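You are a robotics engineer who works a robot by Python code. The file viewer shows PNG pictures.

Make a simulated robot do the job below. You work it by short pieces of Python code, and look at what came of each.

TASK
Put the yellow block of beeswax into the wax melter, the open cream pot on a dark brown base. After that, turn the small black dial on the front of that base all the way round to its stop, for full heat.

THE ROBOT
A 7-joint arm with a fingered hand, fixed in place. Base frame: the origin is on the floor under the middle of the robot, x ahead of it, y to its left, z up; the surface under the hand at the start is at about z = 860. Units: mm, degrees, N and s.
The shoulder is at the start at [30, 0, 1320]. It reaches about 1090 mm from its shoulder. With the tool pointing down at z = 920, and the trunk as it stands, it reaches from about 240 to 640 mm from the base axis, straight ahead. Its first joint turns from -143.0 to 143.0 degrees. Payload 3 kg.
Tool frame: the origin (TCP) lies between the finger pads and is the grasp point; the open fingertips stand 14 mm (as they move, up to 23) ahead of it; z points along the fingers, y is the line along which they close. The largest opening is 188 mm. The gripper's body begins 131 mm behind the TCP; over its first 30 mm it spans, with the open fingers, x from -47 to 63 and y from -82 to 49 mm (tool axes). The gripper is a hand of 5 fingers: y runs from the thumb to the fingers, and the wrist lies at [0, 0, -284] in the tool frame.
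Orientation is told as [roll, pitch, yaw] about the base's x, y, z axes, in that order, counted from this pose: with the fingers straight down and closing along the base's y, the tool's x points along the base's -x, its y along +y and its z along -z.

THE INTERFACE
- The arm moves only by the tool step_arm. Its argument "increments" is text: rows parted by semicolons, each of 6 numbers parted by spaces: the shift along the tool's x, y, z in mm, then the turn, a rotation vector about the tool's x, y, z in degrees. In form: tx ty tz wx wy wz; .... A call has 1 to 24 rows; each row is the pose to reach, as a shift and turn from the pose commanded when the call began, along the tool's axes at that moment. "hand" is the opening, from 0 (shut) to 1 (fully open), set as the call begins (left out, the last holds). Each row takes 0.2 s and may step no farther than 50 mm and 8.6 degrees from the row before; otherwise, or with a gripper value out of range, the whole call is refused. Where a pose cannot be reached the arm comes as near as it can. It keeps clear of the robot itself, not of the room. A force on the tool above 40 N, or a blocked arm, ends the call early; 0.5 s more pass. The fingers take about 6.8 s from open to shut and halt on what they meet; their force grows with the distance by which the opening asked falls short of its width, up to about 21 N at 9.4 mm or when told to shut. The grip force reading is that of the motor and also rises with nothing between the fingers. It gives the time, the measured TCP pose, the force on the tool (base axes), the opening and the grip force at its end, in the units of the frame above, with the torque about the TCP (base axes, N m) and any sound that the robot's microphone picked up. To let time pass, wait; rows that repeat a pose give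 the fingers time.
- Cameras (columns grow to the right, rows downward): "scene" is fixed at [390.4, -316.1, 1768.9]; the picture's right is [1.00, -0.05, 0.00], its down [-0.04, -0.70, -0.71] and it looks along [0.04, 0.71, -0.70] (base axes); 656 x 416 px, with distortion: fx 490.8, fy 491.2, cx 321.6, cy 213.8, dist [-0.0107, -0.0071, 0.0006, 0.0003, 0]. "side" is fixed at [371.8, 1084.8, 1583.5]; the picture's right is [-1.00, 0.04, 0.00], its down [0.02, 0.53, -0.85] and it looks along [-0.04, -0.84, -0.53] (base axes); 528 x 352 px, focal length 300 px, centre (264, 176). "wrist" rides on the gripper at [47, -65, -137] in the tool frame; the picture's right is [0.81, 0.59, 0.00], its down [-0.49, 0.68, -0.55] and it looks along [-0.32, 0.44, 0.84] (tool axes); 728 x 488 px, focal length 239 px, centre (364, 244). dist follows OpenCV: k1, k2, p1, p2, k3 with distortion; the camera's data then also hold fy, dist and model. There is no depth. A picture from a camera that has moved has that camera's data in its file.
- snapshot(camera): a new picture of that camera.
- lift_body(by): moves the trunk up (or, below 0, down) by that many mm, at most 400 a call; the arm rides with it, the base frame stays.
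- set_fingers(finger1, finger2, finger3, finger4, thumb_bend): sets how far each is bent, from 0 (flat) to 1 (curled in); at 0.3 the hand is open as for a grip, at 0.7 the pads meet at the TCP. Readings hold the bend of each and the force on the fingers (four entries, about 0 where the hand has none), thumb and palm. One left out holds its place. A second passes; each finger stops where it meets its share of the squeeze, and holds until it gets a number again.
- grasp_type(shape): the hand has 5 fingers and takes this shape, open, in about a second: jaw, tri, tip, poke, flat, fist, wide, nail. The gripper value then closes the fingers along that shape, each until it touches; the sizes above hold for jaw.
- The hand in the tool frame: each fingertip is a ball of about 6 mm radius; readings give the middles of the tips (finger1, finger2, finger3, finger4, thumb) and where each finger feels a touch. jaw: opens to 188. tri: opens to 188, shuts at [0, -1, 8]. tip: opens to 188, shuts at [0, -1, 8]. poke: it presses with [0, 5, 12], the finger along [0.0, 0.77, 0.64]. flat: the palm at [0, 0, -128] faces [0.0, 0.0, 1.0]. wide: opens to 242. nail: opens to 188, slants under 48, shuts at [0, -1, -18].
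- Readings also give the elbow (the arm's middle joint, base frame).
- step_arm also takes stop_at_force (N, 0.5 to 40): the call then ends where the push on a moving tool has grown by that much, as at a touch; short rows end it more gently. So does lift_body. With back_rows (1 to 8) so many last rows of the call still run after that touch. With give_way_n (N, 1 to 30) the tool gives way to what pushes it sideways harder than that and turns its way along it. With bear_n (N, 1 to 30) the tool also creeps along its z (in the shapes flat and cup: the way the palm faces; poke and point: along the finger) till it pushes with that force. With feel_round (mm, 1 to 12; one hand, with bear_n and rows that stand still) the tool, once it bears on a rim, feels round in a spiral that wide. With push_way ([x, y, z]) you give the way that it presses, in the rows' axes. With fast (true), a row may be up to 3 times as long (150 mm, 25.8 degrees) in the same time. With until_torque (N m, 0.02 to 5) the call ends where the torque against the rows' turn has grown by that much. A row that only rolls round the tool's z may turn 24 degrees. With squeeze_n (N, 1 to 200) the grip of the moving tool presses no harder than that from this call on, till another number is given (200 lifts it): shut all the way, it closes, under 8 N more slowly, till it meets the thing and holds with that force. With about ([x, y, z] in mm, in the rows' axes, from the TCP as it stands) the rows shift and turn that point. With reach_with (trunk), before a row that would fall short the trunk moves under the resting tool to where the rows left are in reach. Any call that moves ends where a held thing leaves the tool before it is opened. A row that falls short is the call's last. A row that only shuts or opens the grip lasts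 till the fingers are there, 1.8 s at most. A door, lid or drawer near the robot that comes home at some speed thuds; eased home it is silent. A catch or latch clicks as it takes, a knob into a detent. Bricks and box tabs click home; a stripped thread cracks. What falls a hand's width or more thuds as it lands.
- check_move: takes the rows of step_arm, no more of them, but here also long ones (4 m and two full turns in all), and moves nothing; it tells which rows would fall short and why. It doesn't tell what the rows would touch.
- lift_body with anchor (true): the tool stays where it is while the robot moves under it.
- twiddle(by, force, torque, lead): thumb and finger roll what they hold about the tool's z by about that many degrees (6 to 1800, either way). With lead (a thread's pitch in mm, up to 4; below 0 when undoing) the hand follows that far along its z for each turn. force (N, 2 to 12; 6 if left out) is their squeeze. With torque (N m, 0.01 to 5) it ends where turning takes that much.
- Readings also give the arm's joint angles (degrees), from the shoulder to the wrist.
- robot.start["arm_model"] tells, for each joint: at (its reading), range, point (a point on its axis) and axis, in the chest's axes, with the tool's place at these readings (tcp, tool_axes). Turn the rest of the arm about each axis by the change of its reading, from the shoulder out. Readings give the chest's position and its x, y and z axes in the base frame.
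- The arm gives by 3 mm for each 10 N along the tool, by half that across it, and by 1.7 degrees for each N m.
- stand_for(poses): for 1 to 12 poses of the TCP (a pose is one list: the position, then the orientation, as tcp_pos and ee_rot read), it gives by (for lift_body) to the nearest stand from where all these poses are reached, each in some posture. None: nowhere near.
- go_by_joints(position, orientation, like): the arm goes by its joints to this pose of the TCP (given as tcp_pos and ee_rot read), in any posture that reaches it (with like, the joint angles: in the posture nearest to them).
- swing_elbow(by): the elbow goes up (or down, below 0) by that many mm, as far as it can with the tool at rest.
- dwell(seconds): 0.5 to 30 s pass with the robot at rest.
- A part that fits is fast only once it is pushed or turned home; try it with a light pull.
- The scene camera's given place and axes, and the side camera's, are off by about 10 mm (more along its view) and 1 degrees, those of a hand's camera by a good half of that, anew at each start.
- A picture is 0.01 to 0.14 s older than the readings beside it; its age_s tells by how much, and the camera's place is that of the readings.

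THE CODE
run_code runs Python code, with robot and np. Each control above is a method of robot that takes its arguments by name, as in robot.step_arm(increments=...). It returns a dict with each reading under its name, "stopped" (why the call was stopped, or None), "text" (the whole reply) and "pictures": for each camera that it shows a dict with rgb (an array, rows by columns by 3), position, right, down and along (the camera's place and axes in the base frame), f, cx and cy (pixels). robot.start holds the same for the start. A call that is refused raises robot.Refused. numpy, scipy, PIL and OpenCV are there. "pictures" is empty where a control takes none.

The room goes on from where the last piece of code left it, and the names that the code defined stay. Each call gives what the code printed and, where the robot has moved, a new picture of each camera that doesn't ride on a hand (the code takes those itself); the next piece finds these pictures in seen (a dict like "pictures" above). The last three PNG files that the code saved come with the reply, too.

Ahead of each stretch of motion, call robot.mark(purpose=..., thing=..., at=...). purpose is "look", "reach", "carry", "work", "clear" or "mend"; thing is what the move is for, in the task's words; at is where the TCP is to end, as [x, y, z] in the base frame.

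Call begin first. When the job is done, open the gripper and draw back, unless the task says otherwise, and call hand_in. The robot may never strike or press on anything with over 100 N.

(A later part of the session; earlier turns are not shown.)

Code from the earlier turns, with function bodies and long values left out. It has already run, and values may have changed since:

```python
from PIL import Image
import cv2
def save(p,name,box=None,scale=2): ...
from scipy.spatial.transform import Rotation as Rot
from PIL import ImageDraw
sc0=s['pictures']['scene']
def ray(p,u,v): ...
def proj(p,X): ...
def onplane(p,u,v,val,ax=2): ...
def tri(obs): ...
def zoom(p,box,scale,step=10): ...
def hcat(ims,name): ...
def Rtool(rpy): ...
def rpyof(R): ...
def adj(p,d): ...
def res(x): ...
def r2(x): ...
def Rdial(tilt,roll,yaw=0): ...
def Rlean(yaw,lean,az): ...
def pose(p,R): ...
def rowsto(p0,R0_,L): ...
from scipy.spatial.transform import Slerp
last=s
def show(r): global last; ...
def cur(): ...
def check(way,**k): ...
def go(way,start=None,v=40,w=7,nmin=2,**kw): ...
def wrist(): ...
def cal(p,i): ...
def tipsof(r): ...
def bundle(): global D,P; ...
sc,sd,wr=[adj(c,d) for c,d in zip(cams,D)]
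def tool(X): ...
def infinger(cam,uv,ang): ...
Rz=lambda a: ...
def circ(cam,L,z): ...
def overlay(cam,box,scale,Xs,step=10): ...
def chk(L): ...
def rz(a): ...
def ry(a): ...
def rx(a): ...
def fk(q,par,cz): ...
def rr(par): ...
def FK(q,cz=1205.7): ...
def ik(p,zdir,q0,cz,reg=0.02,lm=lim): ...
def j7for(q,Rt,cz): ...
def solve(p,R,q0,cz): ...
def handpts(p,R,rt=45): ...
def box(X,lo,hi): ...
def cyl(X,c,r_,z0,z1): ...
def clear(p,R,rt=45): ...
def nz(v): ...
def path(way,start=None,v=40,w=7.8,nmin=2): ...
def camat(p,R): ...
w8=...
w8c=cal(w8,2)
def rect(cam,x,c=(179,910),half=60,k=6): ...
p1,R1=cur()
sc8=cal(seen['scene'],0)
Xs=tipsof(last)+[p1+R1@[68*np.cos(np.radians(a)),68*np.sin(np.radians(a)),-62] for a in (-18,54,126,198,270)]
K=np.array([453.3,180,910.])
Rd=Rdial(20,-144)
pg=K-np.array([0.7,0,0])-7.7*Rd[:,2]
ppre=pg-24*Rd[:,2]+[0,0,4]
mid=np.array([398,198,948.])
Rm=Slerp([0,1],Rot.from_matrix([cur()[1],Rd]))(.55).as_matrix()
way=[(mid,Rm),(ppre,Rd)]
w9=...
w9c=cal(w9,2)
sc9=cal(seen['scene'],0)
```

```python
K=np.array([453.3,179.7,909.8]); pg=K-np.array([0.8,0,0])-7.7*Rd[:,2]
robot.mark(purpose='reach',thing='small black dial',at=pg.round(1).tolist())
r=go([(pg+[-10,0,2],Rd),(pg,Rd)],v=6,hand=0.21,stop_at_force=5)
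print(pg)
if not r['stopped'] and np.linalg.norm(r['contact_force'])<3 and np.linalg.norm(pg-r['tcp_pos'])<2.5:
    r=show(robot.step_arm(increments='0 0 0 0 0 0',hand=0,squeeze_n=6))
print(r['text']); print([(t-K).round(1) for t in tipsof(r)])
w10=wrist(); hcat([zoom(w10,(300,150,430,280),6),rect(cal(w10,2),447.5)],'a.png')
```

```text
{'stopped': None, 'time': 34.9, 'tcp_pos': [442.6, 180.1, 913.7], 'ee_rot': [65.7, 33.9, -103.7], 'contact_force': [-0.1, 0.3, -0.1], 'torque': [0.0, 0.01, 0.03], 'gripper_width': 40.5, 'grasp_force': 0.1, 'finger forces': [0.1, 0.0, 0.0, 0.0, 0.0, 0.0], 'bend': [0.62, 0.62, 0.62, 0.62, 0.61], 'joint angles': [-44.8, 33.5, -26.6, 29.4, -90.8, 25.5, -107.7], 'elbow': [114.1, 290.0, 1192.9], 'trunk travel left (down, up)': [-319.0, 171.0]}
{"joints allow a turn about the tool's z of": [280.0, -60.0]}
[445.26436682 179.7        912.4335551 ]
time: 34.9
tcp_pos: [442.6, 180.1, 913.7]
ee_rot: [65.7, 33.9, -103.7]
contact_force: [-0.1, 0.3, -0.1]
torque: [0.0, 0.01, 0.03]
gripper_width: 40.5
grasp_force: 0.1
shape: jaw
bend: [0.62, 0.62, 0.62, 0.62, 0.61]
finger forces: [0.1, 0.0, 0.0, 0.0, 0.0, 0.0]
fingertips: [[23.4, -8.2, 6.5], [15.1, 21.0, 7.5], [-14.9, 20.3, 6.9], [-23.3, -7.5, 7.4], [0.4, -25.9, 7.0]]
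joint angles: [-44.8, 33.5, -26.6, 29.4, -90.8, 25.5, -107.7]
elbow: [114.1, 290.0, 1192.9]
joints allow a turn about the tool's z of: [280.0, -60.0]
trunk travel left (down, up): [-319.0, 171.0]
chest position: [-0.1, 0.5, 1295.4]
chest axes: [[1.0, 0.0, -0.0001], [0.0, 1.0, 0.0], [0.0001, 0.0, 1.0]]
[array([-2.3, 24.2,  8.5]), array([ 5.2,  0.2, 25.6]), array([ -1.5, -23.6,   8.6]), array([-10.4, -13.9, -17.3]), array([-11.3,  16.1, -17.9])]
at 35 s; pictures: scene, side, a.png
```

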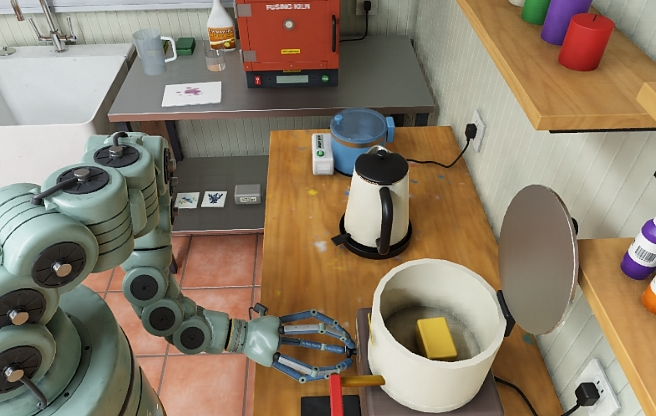

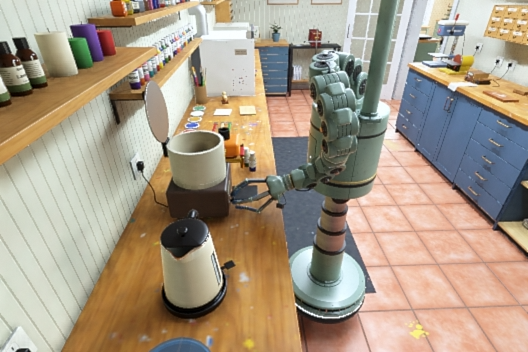

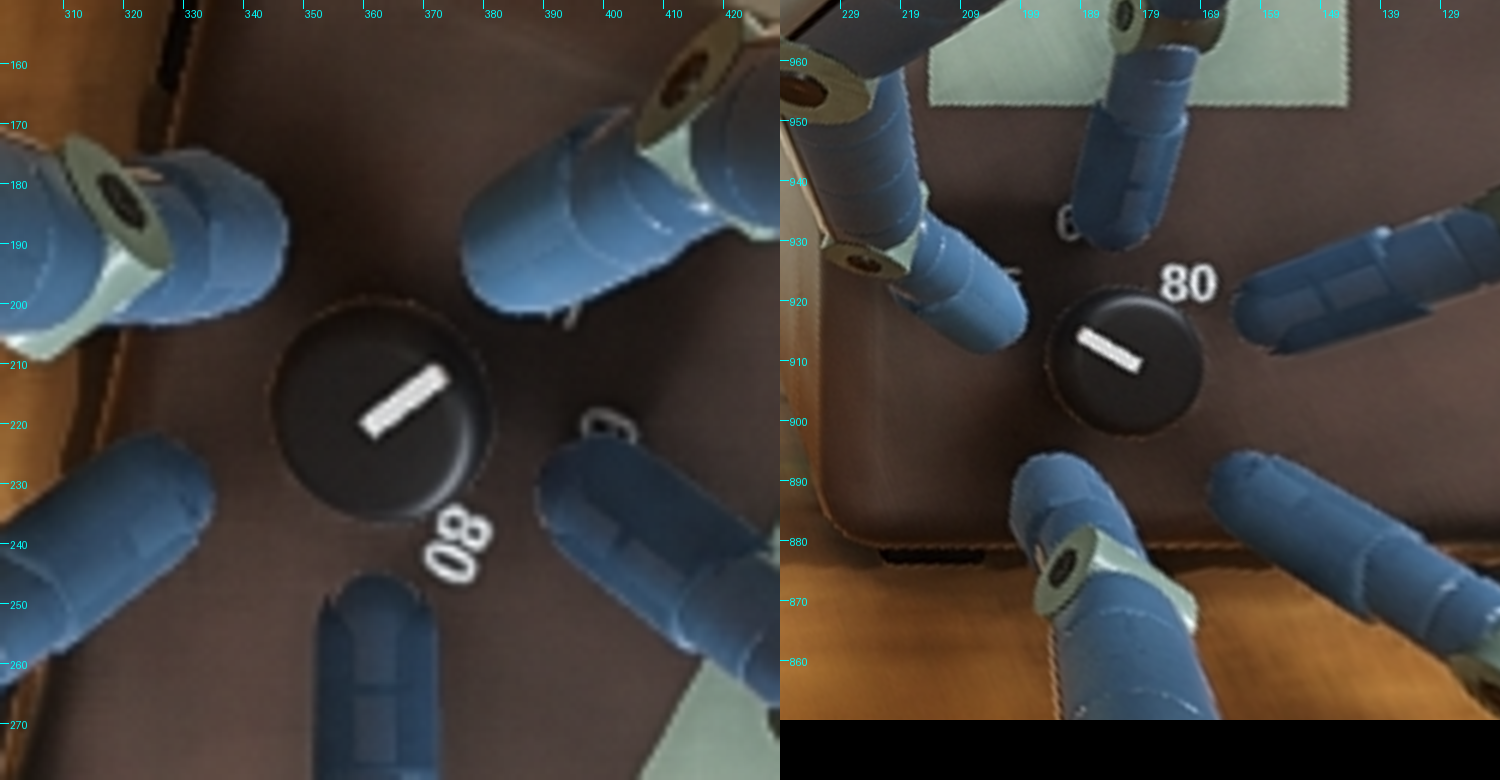

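```python
p,R=cur()
r=show(robot.step_arm(increments=rowsto(p,R,[(p+[1.5,-.2,-.7],R),(p+[3,-.4,-1.4],R)])))
print([(t-K).round(1) for t in tipsof(r)])
if not r['stopped'] and np.linalg.norm(r['contact_force'])<3:
    r=show(robot.step_arm(increments='0 0 0 0 0 0',hand=0,squeeze_n=6))
print(r['text']); print([(t-K).round(1) for t in tipsof(r)])
w10=wrist(); hcat([zoom(w10,(300,150,430,280),6),rect(cal(w10,2),447.5)],'a.png')
```

```text
{'stopped': None, 'time': 35.8, 'tcp_pos': [445.4, 180.0, 912.5], 'ee_rot': [65.7, 33.8, -103.8], 'contact_force': [-0.3, 0.1, 0.8], 'torque': [0.0, -0.02, -0.04], 'gripper_width': 40.5, 'grasp_force': 0.0, 'finger forces': [0.0, 0.0, 0.1, 0.0, 0.0, 0.0], 'bend': [0.62, 0.62, 0.62, 0.62, 0.61], 'joint angles': [-44.0, 33.5, -26.5, 29.4, -91.7, 25.7, -108.0], 'elbow': [119.5, 284.8, 1192.2], 'trunk travel left (down, up)': [-319.0, 171.0]}
{"joints allow a turn about the tool's z of": [280.0, -60.0]}
[array([ 0.6, 24.1,  7.3]), array([ 8. ,  0.1, 24.4]), array([  1.3, -23.7,   7.4]), array([ -7.7, -14. , -18.5]), array([ -8.5,  16. , -19.1])]
{'stopped': None, 'time': 37.5, 'tcp_pos': [445.4, 179.9, 912.4], 'ee_rot': [65.7, 33.8, -103.8], 'contact_force': [0.1, 0.9, -0.7], 'torque': [0.03, 0.01, -0.02], 'gripper_width': 20.7, 'grasp_force': 4.3, 'finger forces': [3.7, 3.4, 3.5, 3.3, 4.1, 0.0], 'bend': [0.65, 0.66, 0.66, 0.66, 0.66], 'joint angles': [-44.0, 33.5, -26.5, 29.4, -91.7, 25.7, -108.0], 'elbow': [119.5, 284.8, 1192.2], 'trunk travel left (down, up)': [-319.0, 171.0]}
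{'mean force': [-0.45, 0.28, 0.18], 'touch': [[12.6, -4.0, 8.7], [7.9, 9.6, 5.3], [-7.4, 10.5, 8.4], [-10.5, -2.9, 7.9], [0.1, -10.8, 7.9]], "joints allow a turn about the tool's z of": [280.0, -60.0]}
time: 37.5
tcp_pos: [445.4, 179.9, 912.4]
ee_rot: [65.7, 33.8, -103.8]
contact_force: [0.1, 0.9, -0.7]
mean force: [-0.45, 0.28, 0.18]
torque: [0.03, 0.01, -0.02]
gripper_width: 20.7
grasp_force: 4.3
shape: jaw
bend: [0.65, 0.66, 0.66, 0.66, 0.66]
finger forces: [3.7, 3.4, 3.5, 3.3, 4.1, 0.0]
fingertips: [[15.4, -5.2, 7.5], [9.5, 13.5, 6.7], [-10.3, 14.1, 6.3], [-15.0, -4.6, 6.4], [-0.4, -15.0, 7.9]]
touch: [[12.6, -4.0, 8.7], [7.9, 9.6, 5.3], [-7.4, 10.5, 8.4], [-10.5, -2.9, 7.9], [0.1, -10.8, 7.9]]
joint angles: [-44.0, 33.5, -26.5, 29.4, -91.7, 25.7, -108.0]
elbow: [119.5, 284.8, 1192.2]
joints allow a turn about the tool's z of: [280.0, -60.0]
trunk travel left (down, up): [-319.0, 171.0]
chest position: [-0.6, 0.5, 1295.0]
chest axes: [[1.0, 0.0, 0.0], [0.0, 1.0, 0.0], [0.0, 0.0, 1.0]]
[array([ 0.8, 15.7,  4.7]), array([ 4. , -0.1, 15.8]), array([ -0.1, -16.4,   5.4]), array([ -6.1,  -9.2, -11.4]), array([ -4.7,   8.8, -11.7])]
at 37 s; pictures: scene, side, a.png
```

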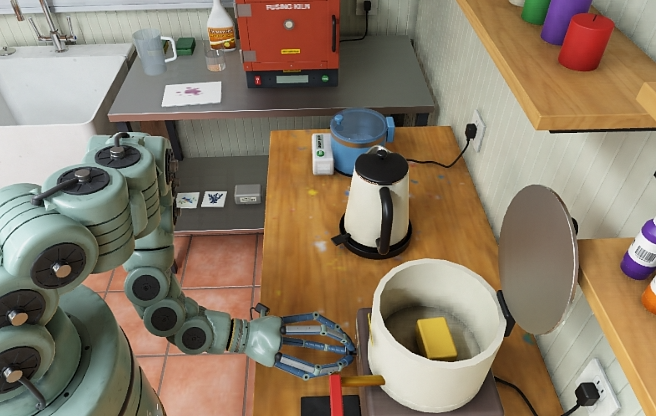

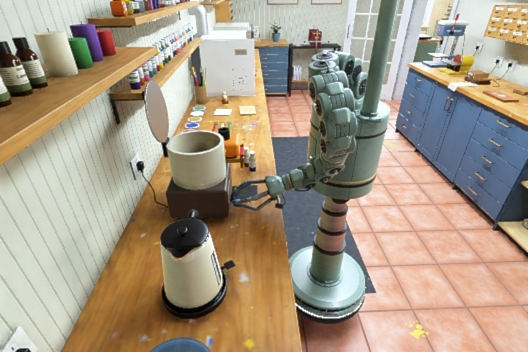

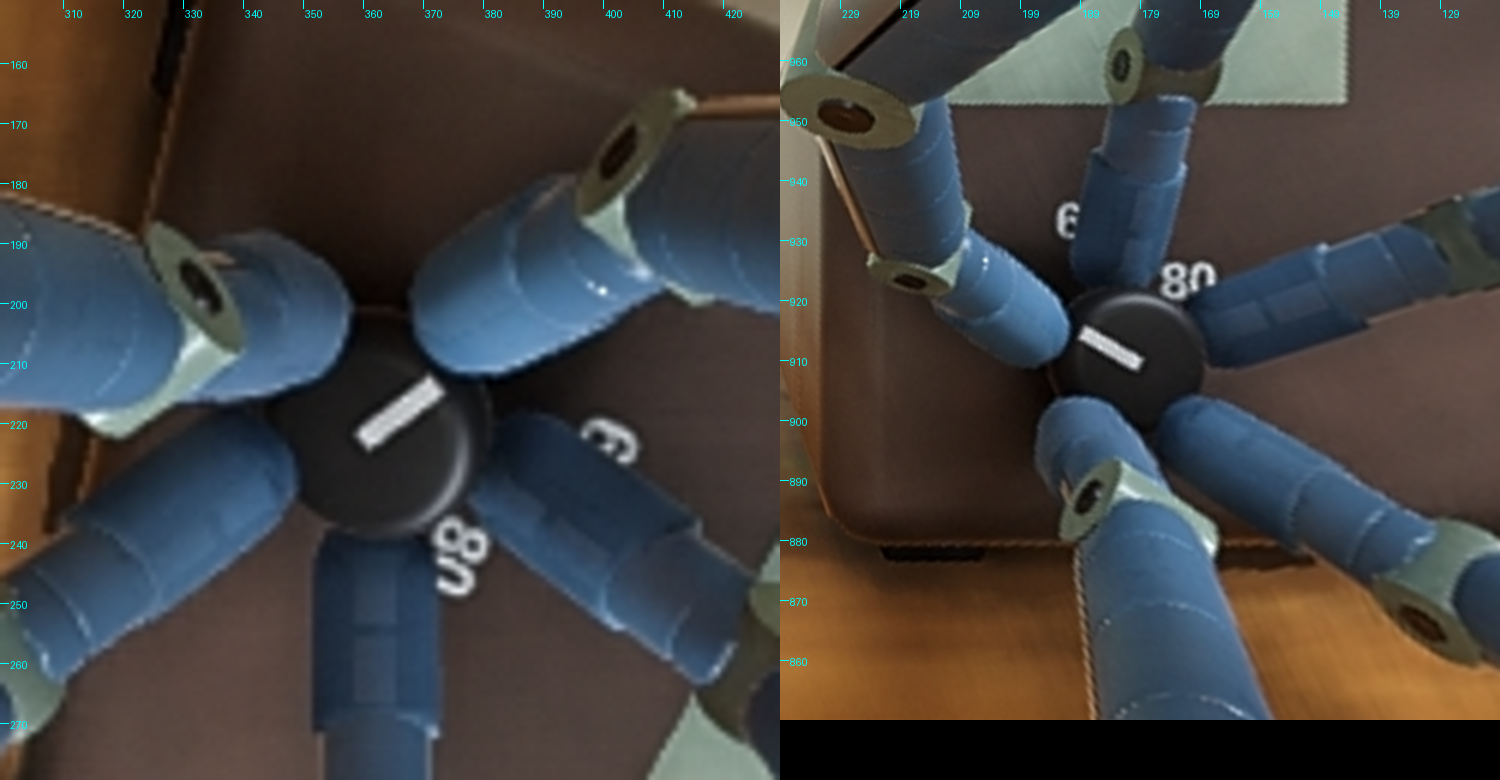

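```python
robot.mark(purpose='work',thing='small black dial',at=pg.round(1).tolist())
angs=[4]+list(range(12,109,8))
r=show(robot.step_arm(increments='; '.join('0 0 0 0 0 %g'%a for a in angs),until_torque=0.3))
print(r['text']); print([(t-K).round(1) for t in tipsof(r)])
def rollnow(): return Rot.from_matrix(Rd.T@cur()[1]).as_rotvec(degrees=True).round(1)
print(rollnow())
w11=wrist(); hcat([zoom(w11,(300,150,430,280),6),rect(cal(w11,2),447.5)],'a.png')
```

```text
{'stopped': None, 'time': 40.8, 'tcp_pos': [443.1, 180.9, 912.8], 'ee_rot': [-65.9, 33.4, 104.5], 'contact_force': [-12.5, 5.1, 6.9], 'torque': [0.01, -0.17, 0.15], 'gripper_width': 21.3, 'grasp_force': 5.6, 'finger forces': [4.5, 3.3, 0.8, 4.1, 13.7, 0.0], 'bend': [0.66, 0.67, 0.68, 0.67, 0.66], 'joint angles': [-41.8, 33.5, -29.3, 29.3, -88.7, 25.3, -0.9], 'elbow': [112.8, 279.7, 1195.6], 'trunk travel left (down, up)': [-319.0, 171.0]}
{'touch': [[12.1, -4.3, 9.2], [7.6, 8.2, 8.0], [-6.5, 7.7, 11.6], [-10.2, -4.1, 8.2], [0.4, -12.9, 9.3]], "joints allow a turn about the tool's z of": [180.0, -170.0], 'heard': 'click'}
time: 40.8
tcp_pos: [443.1, 180.9, 912.8]
ee_rot: [-65.9, 33.4, 104.5]
contact_force: [-12.5, 5.1, 6.9]
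torque: [0.01, -0.17, 0.15]
gripper_width: 21.3
grasp_force: 5.6
shape: jaw
bend: [0.66, 0.67, 0.68, 0.67, 0.66]
finger forces: [4.5, 3.3, 0.8, 4.1, 13.7, 0.0]
fingertips: [[15.8, -4.9, 6.0], [8.5, 11.6, 7.6], [-6.6, 10.1, 5.4], [-12.6, -4.1, 7.2], [0.1, -14.9, 7.1]]
touch: [[12.1, -4.3, 9.2], [7.6, 8.2, 8.0], [-6.5, 7.7, 11.6], [-10.2, -4.1, 8.2], [0.4, -12.9, 9.3]]
joint angles: [-41.8, 33.5, -29.3, 29.3, -88.7, 25.3, -0.9]
elbow: [112.8, 279.7, 1195.6]
joints allow a turn about the tool's z of: [180.0, -170.0]
trunk travel left (down, up): [-319.0, 171.0]
chest position: [-1.7, -0.5, 1296.6]
chest axes: [[1.0, -0.0001, 0.001], [0.0001, 1.0, -0.0003], [-0.001, 0.0003, 1.0]]
heard: click
[array([ 0.1, -8.6, 13.4]), array([ -4.4, -12.4,  -3.8]), array([ -9.2,   0.6, -10.2]), array([-5. , 13.9, -3.3]), array([ 0.5, 10. , 12. ])]
[  0.7   0.1 107.9]
at 41 s; pictures: scene, side, a.png
```

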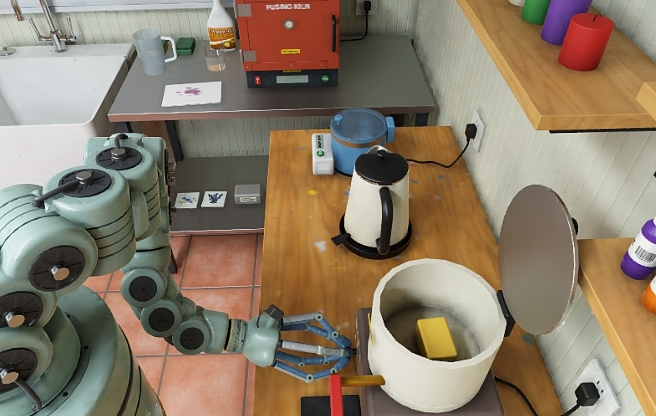

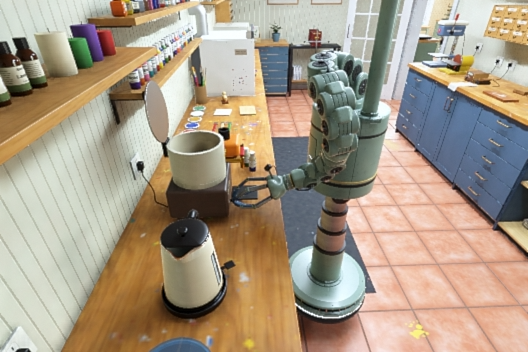

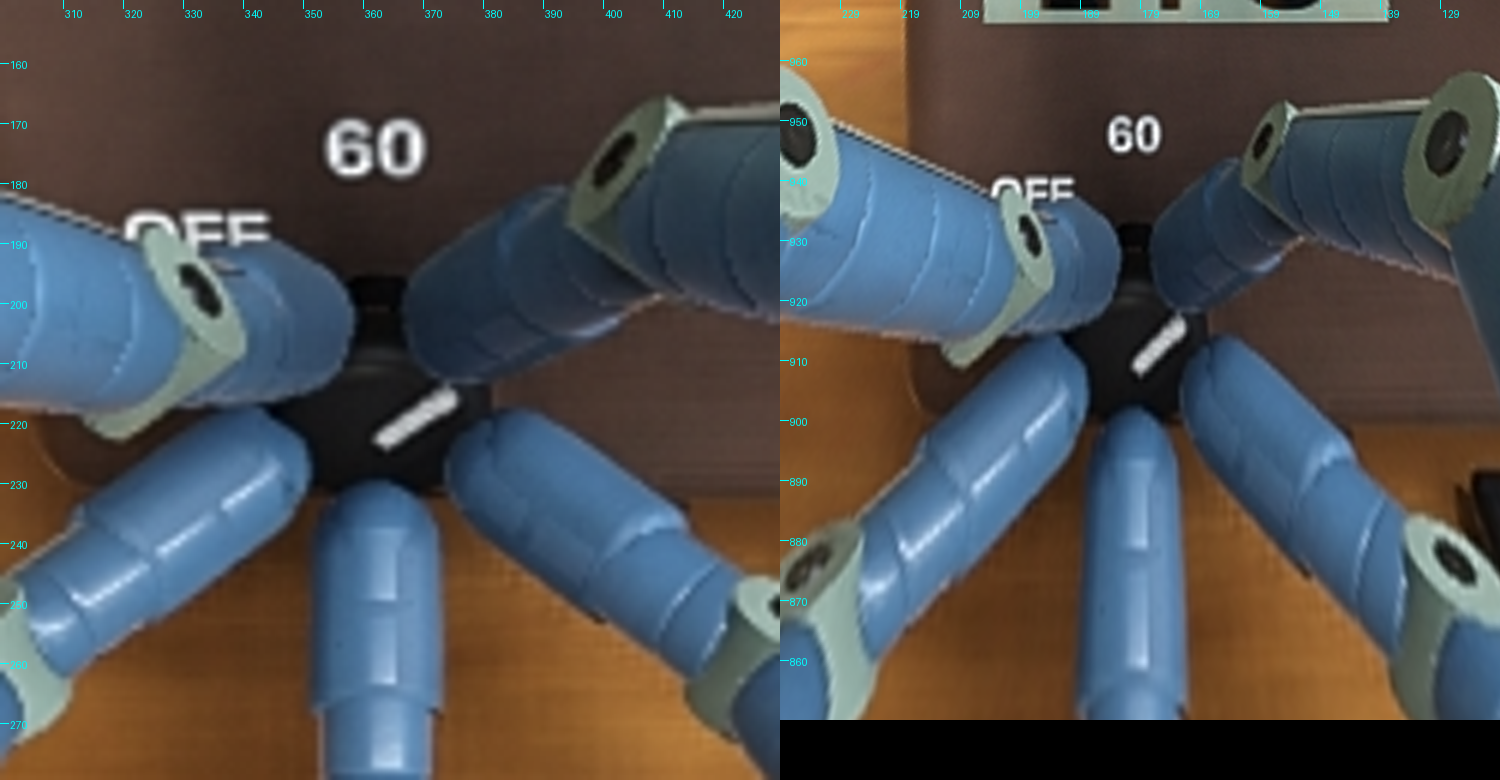

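```python
robot.mark(purpose='work',thing='small black dial',at=pg.round(1).tolist())
r=show(robot.step_arm(increments='; '.join('0 0 0 0 0 %g'%a for a in range(4,37,4)),until_torque=0.15))
print(r['text']); print([(t-K).round(1) for t in tipsof(r)]); print(rollnow())
w12=wrist(); hcat([zoom(w12,(300,150,430,280),6),rect(cal(w12,2),447.5)],'a.png'); save(w12,'b.png')
```

```text
{'stopped': 'stopped in row 8: the torque grew by the amount asked; the commanded pose is now the measured one', 'time': 43.3, 'tcp_pos': [440.4, 181.8, 913.3], 'ee_rot': [-70.3, 7.9, 93.1], 'contact_force': [-4.8, 3.3, 3.7], 'torque': [-0.03, -0.04, 0.03], 'gripper_width': 21.3, 'grasp_force': 4.6, 'finger forces': [3.5, 2.9, 2.4, 2.1, 5.3, 0.0], 'bend': [0.66, 0.67, 0.69, 0.68, 0.66], 'joint angles': [-40.9, 33.5, -30.6, 29.0, -86.3, 25.1, 25.2], 'elbow': [110.1, 281.4, 1197.1], 'trunk travel left (down, up)': [-318.0, 172.0]}
{'touch': [[12.4, -3.9, 8.9], [8.0, 8.3, 12.1], [-6.3, 8.4, 12.0], [-7.0, -2.8, 8.7], [0.8, -11.1, 8.9]], "joints allow a turn about the tool's z of": [150.0, -200.0], 'heard': 'click', 'stopped in row 8': 'the torque grew by the amount asked; the commanded pose is now the measured one'}
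time: 43.3
tcp_pos: [440.4, 181.8, 913.3]
ee_rot: [-70.3, 7.9, 93.1]
contact_force: [-4.8, 3.3, 3.7]
torque: [-0.03, -0.04, 0.03]
gripper_width: 21.3
grasp_force: 4.6
shape: jaw
bend: [0.66, 0.67, 0.69, 0.68, 0.66]
finger forces: [3.5, 2.9, 2.4, 2.1, 5.3, 0.0]
fingertips: [[15.8, -4.9, 6.0], [8.6, 10.6, 6.1], [-6.1, 9.3, 5.1], [-10.6, -4.0, 6.3], [0.4, -14.0, 5.8]]
touch: [[12.4, -3.9, 8.9], [8.0, 8.3, 12.1], [-6.3, 8.4, 12.0], [-7.0, -2.8, 8.7], [0.8, -11.1, 8.9]]
joint angles: [-40.9, 33.5, -30.6, 29.0, -86.3, 25.1, 25.2]
elbow: [110.1, 281.4, 1197.1]
joints allow a turn about the tool's z of: [150.0, -200.0]
trunk travel left (down, up): [-318.0, 172.0]
chest position: [-1.5, -0.2, 1293.2]
chest axes: [[1.0, 0.0, 0.0004], [0.0, 1.0, 0.0], [-0.0004, 0.0, 1.0]]
heard: click
stopped in row 8: the torque grew by the amount asked; the commanded pose is now the measured one
[array([ -4.8, -12.8,   8.2]), array([-10.2,  -7.9,  -7.2]), array([-11.5,   6.8,  -7.7]), array([-6.2, 13.2,  3.7]), array([-2.8,  3.8, 14.7])]
[  0.5   0.5 135.5]
at 43 s; pictures: scene, side, a.png, b.png
```

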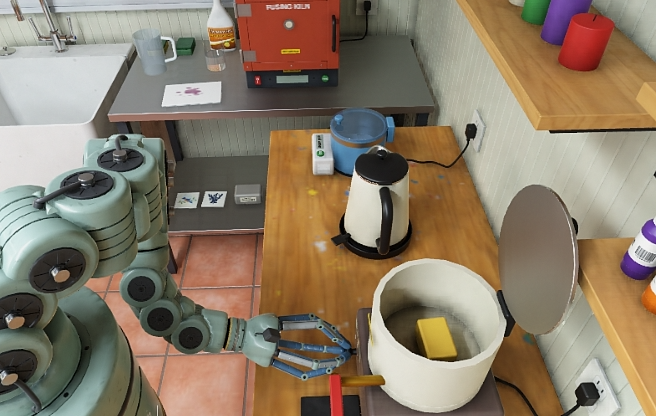

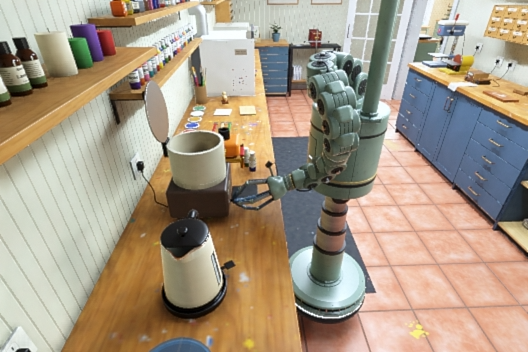

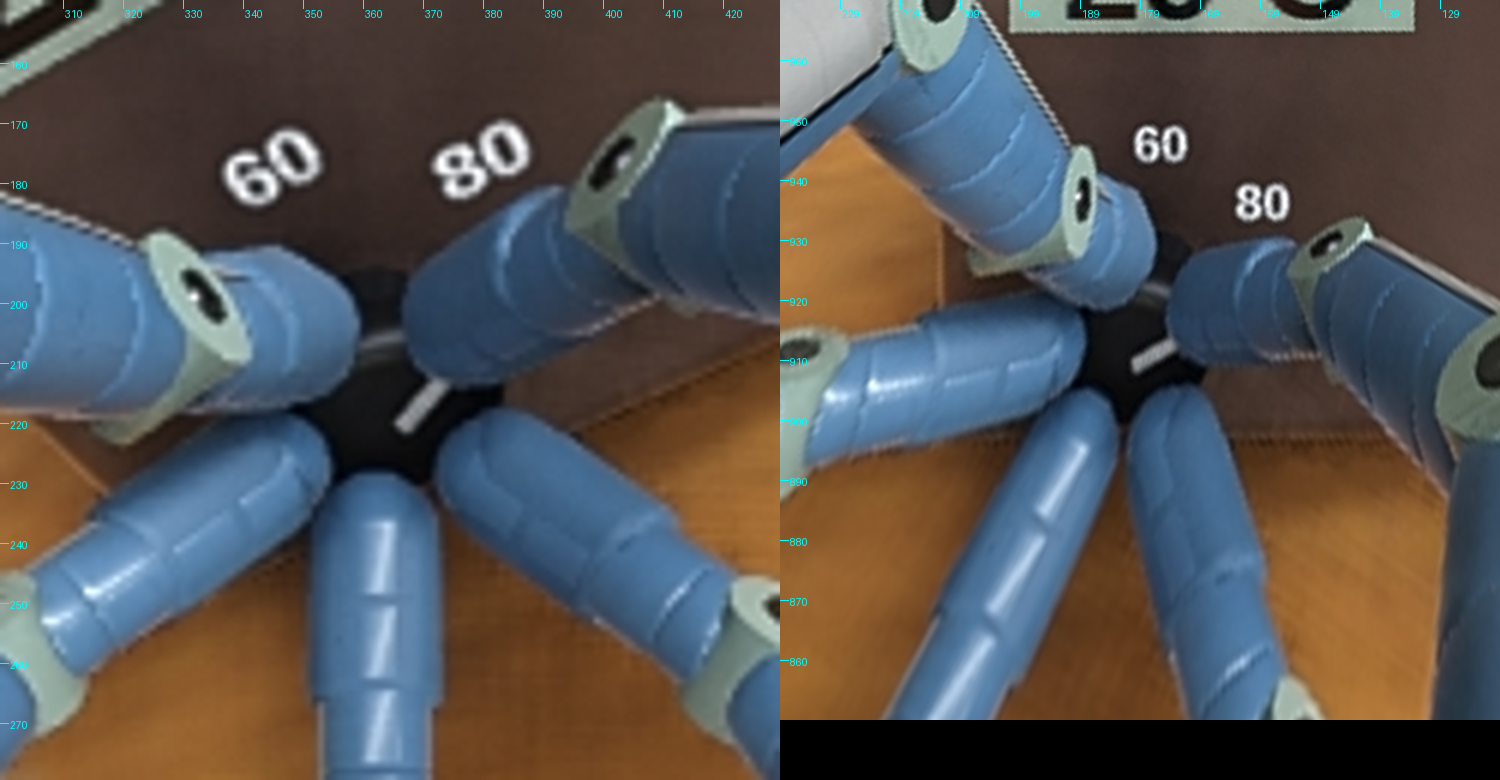

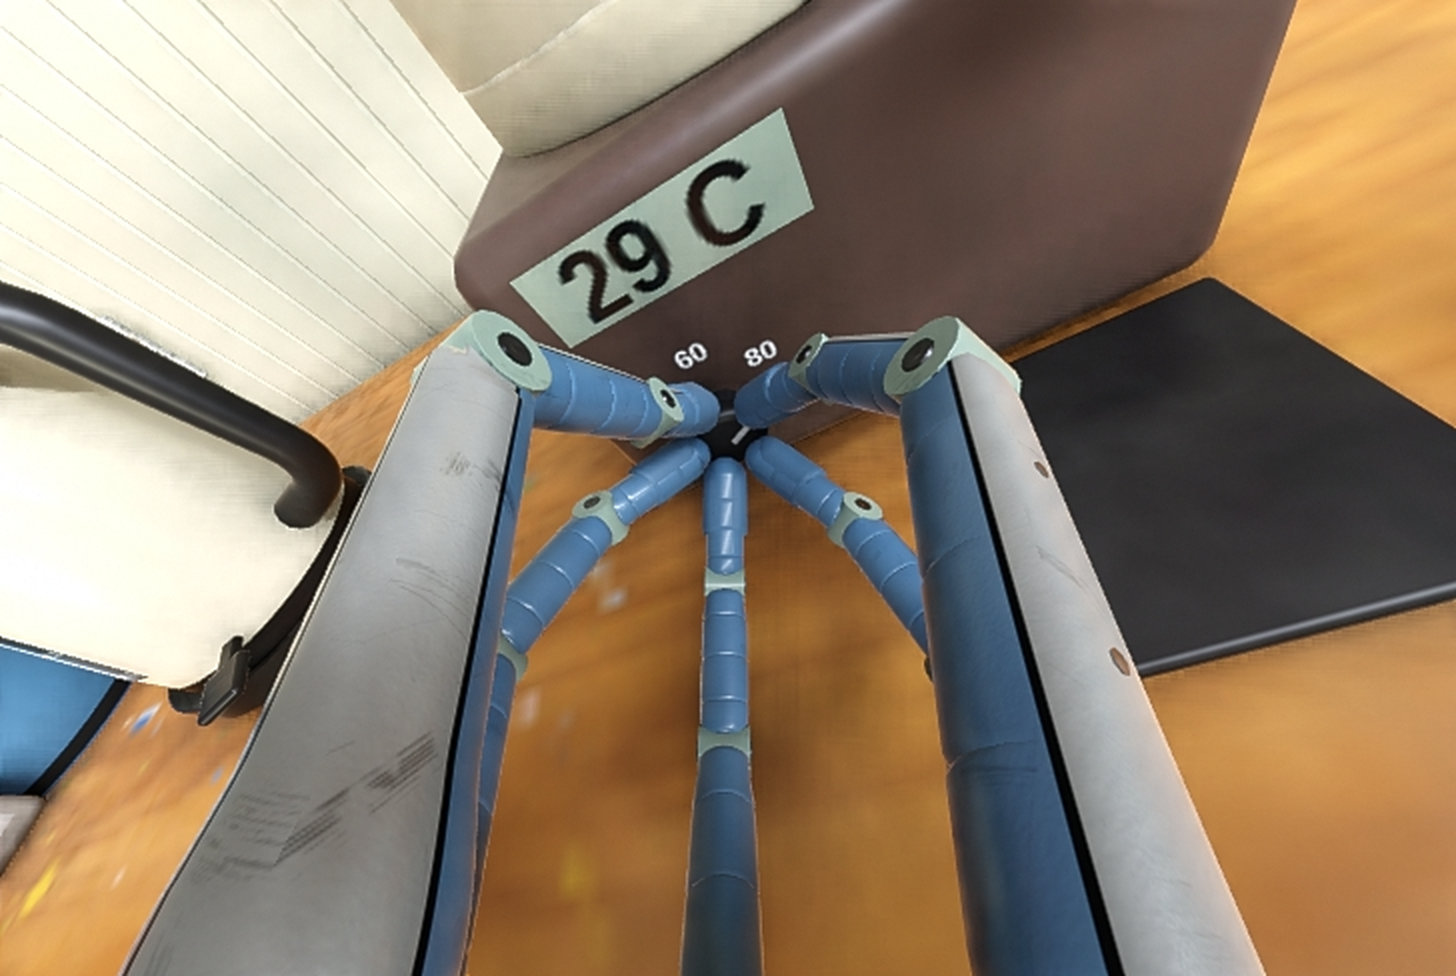

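```python
p,R=cur()
Rb=Rdial(38,-2,-16)
way=[(p-28*R[:,2]+[0,0,4],R),([372,222,1000],Rb)]
st,L=path(way,v=22,w=6)
for p_,R_ in L: print(p_.round(),clear(p_,R_,36))
robot.mark(purpose='clear',thing='small black dial',at=[372,222,1000])
if check(way,v=22,w=6):
    r=show(robot.step_arm(increments=rowsto(*st,[(p-.3*R[:,2],R),(p-1*R[:,2],R),(p-3*R[:,2],R)]+L),hand=0.32))
    print(r['text'])
    w13=wrist(); hcat([rect(cal(w13,2),469),rect(cal(w13,2),447.5)],'a.png'); save(w13,'b.png')
```

```text
[432. 182. 917.] [('table', 10), ('base', 17)]
[415. 182. 926.] [('table', 19), ('trunk', 28)]
[403. 183. 937.] [('table', 32), ('trunk', 36)]
[393. 188. 949.] [('table', 47), ('trunk', 49)]
[383. 196. 963.] [('base', 59), ('table', 63)]
[377. 205. 977.] [('base', 66), ('table', 81)]
[373. 216. 992.] [('base', 72), ('tap', 94)]
[ 372.  222. 1000.] [('base', 75), ('pot', 97)]
8 rows: every row is in reach
fingertips at the last pose, as now bent (base frame): [[378.0, 206.0, 1000.0], [370.0, 214.0, 987.0], [374.0, 228.0, 989.0], [384.0, 231.0, 999.0], [388.0, 219.0, 1007.0]]
{'stopped': None, 'time': 47.8, 'tcp_pos': [375.4, 224.4, 1001.6], 'ee_rot': [-51.7, 2.0, 75.5], 'contact_force': [0.2, 0.2, 1.6], 'torque': [-0.03, -0.01, 0.06], 'gripper_width': 60.7, 'grasp_force': 0.0, 'finger forces': [0.0, 0.0, 0.0, 0.0, 0.0, 0.1], 'bend': [0.57, 0.57, 0.57, 0.57, 0.57], 'joint angles': [-70.2, 20.0, -17.5, 32.9, -75.6, 10.1, 11.4], 'elbow': [56.9, 335.7, 1382.3], 'trunk travel left (down, up)': [-318.0, 172.0]}
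{"joints allow a turn about the tool's z of": [210.0, -180.0]}
time: 47.8
tcp_pos: [375.4, 224.4, 1001.6]
ee_rot: [-51.7, 2.0, 75.5]
contact_force: [0.2, 0.2, 1.6]
torque: [-0.03, -0.01, 0.06]
gripper_width: 60.7
grasp_force: 0.0
shape: jaw
bend: [0.57, 0.57, 0.57, 0.57, 0.57]
finger forces: [0.0, 0.0, 0.0, 0.0, 0.0, 0.1]
fingertips: [[35.1, -11.2, 8.1], [20.8, 29.6, 7.5], [-20.7, 28.7, 7.8], [-34.2, -11.0, 7.5], [0.6, -37.4, 7.5]]
joint angles: [-70.2, 20.0, -17.5, 32.9, -75.6, 10.1, 11.4]
elbow: [56.9, 335.7, 1382.3]
joints allow a turn about the tool's z of: [210.0, -180.0]
trunk travel left (down, up): [-318.0, 172.0]
chest position: [-1.1, -0.1, 1293.1]
chest axes: [[1.0, 0.0, 0.0], [0.0, 1.0, -0.0001], [0.0, 0.0001, 1.0]]
at 48 s; pictures: scene, side, a.png, b.png
```

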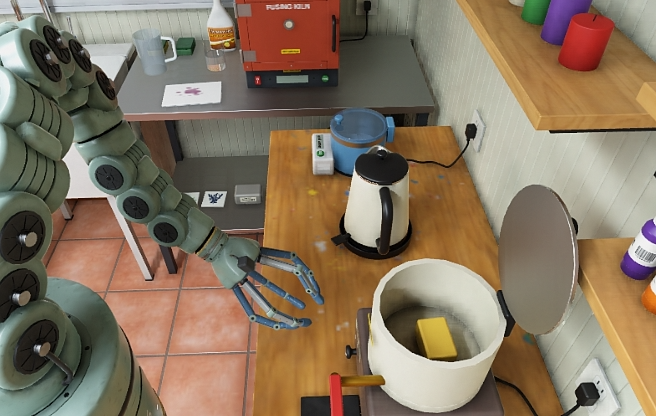

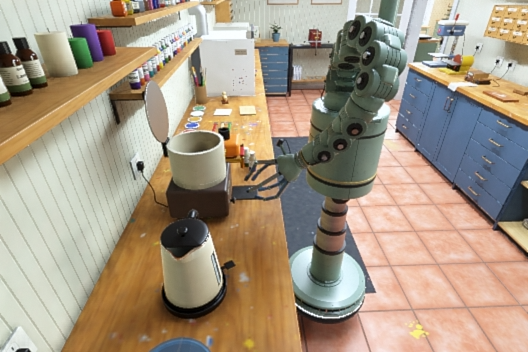

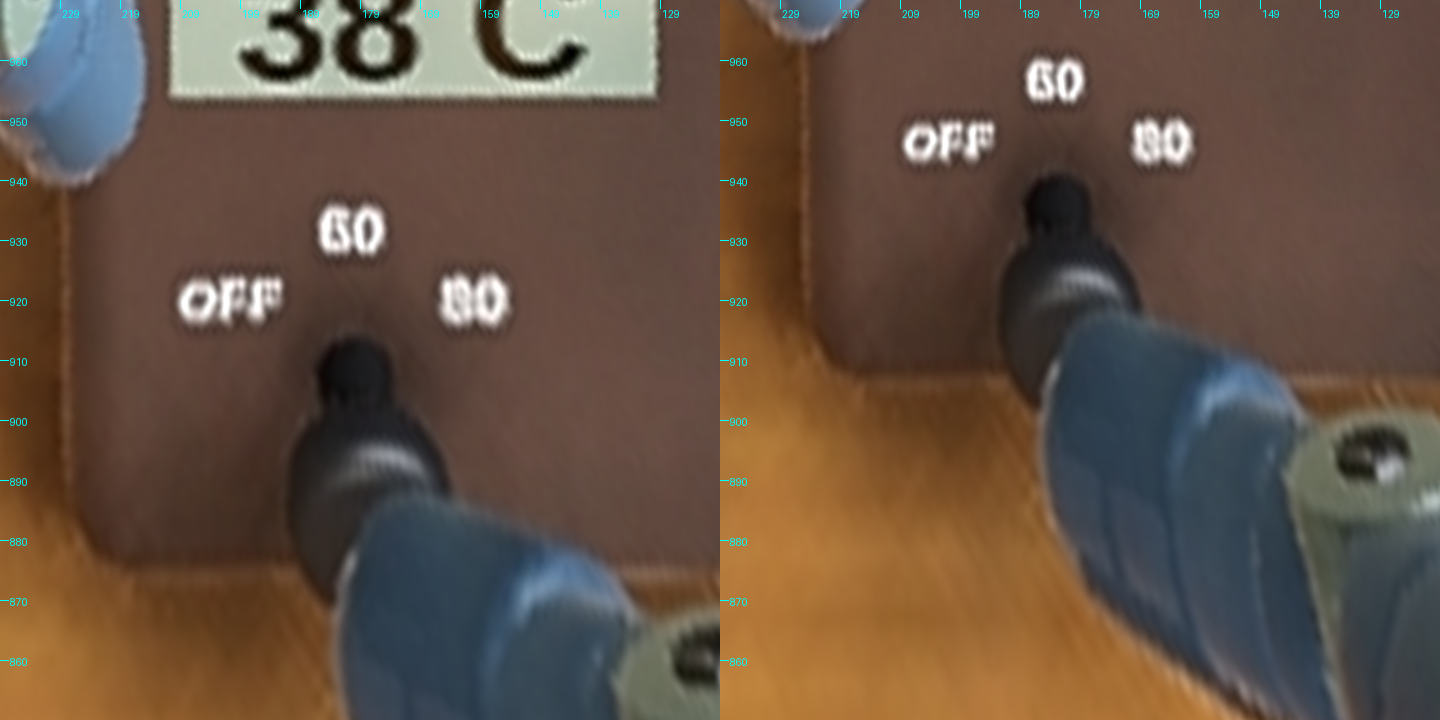

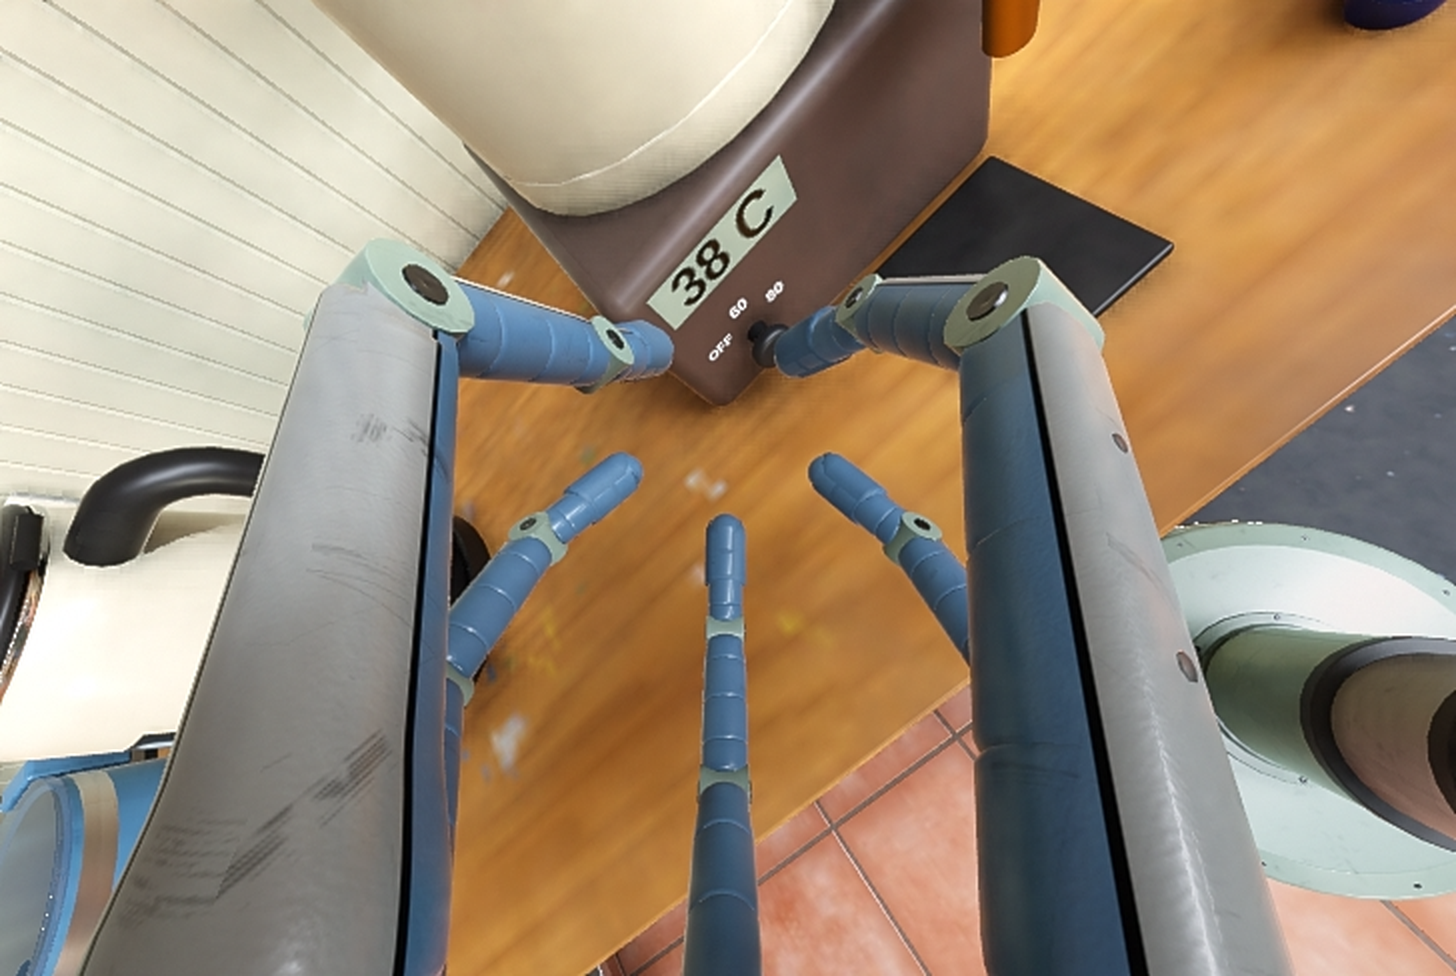

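```python
imgs=[robot.snapshot(camera='scene')['pictures']['scene'] for _ in range(3)]
f=cal(imgs[0],0); f['rgb']=np.mean([i['rgb'] for i in imgs],0).astype('u1')
for a in (-60,0,45,60): print(a,[proj(f,[447.3,179.7-l*np.sin(np.radians(a)),909.8+l*np.cos(np.radians(a))]).round(1) for l in (-1,10.5)])
hcat([zoom(sc0,(335,335,367,367),20,5),zoom(f,(335,335,367,367),20,5)],'a.png')
d=np.abs(f['rgb'].astype(int)-sc0['rgb']).clip(0,85).astype('u1')*3; save(d,'b.png')
print(clear(*cur(),36),clear(*cur(),70),clear(*cur(),100))
```

```text
-60 [array([344.2, 352.4]), array([344. , 346.2])]
0 [array([344.2, 352.1]), array([344.4, 349. ])]
45 [array([344.2, 351.7]), array([344.6, 353.4])]
60 [array([344.2, 351.6]), array([344.6, 354.7])]
[('base', 72), ('pot', 96)] [('tap', 72), ('base', 73)] [('tap', 51), ('pot', 58)]
at 48 s; pictures: a.png, b.png
```

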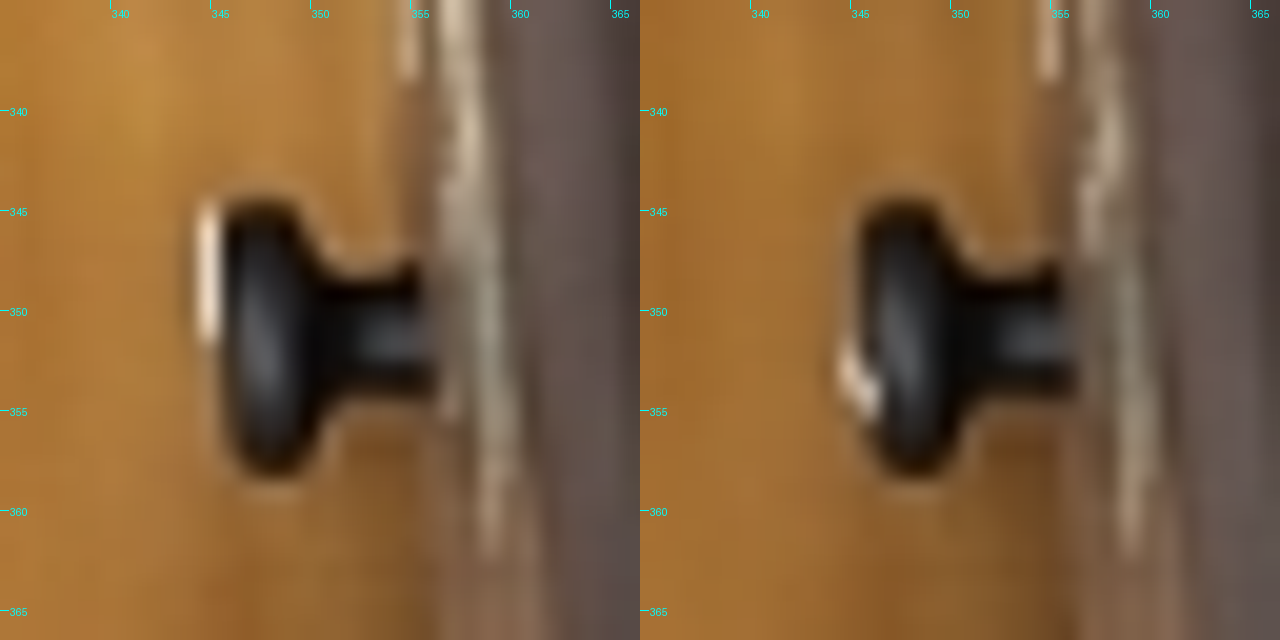

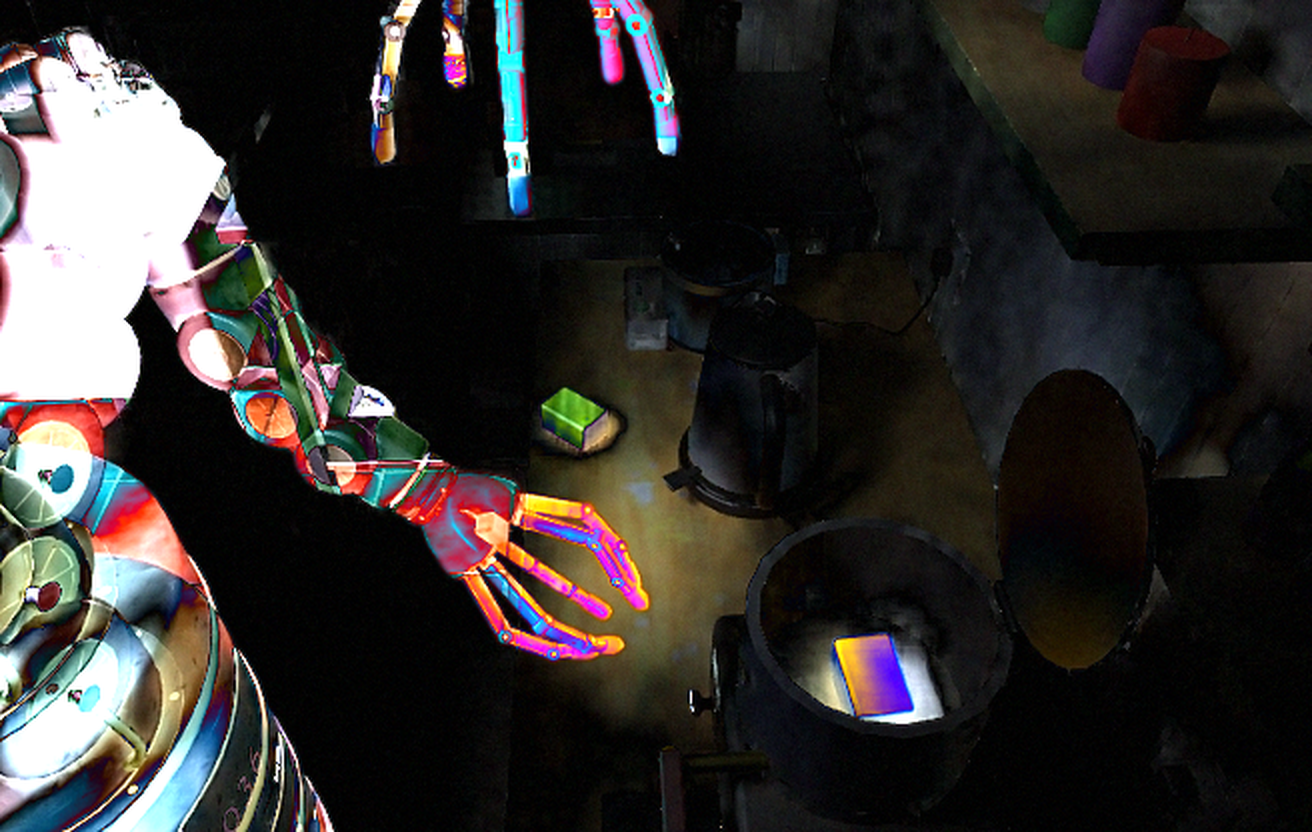

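Request:
hand_in()

```text
Handed in.
```

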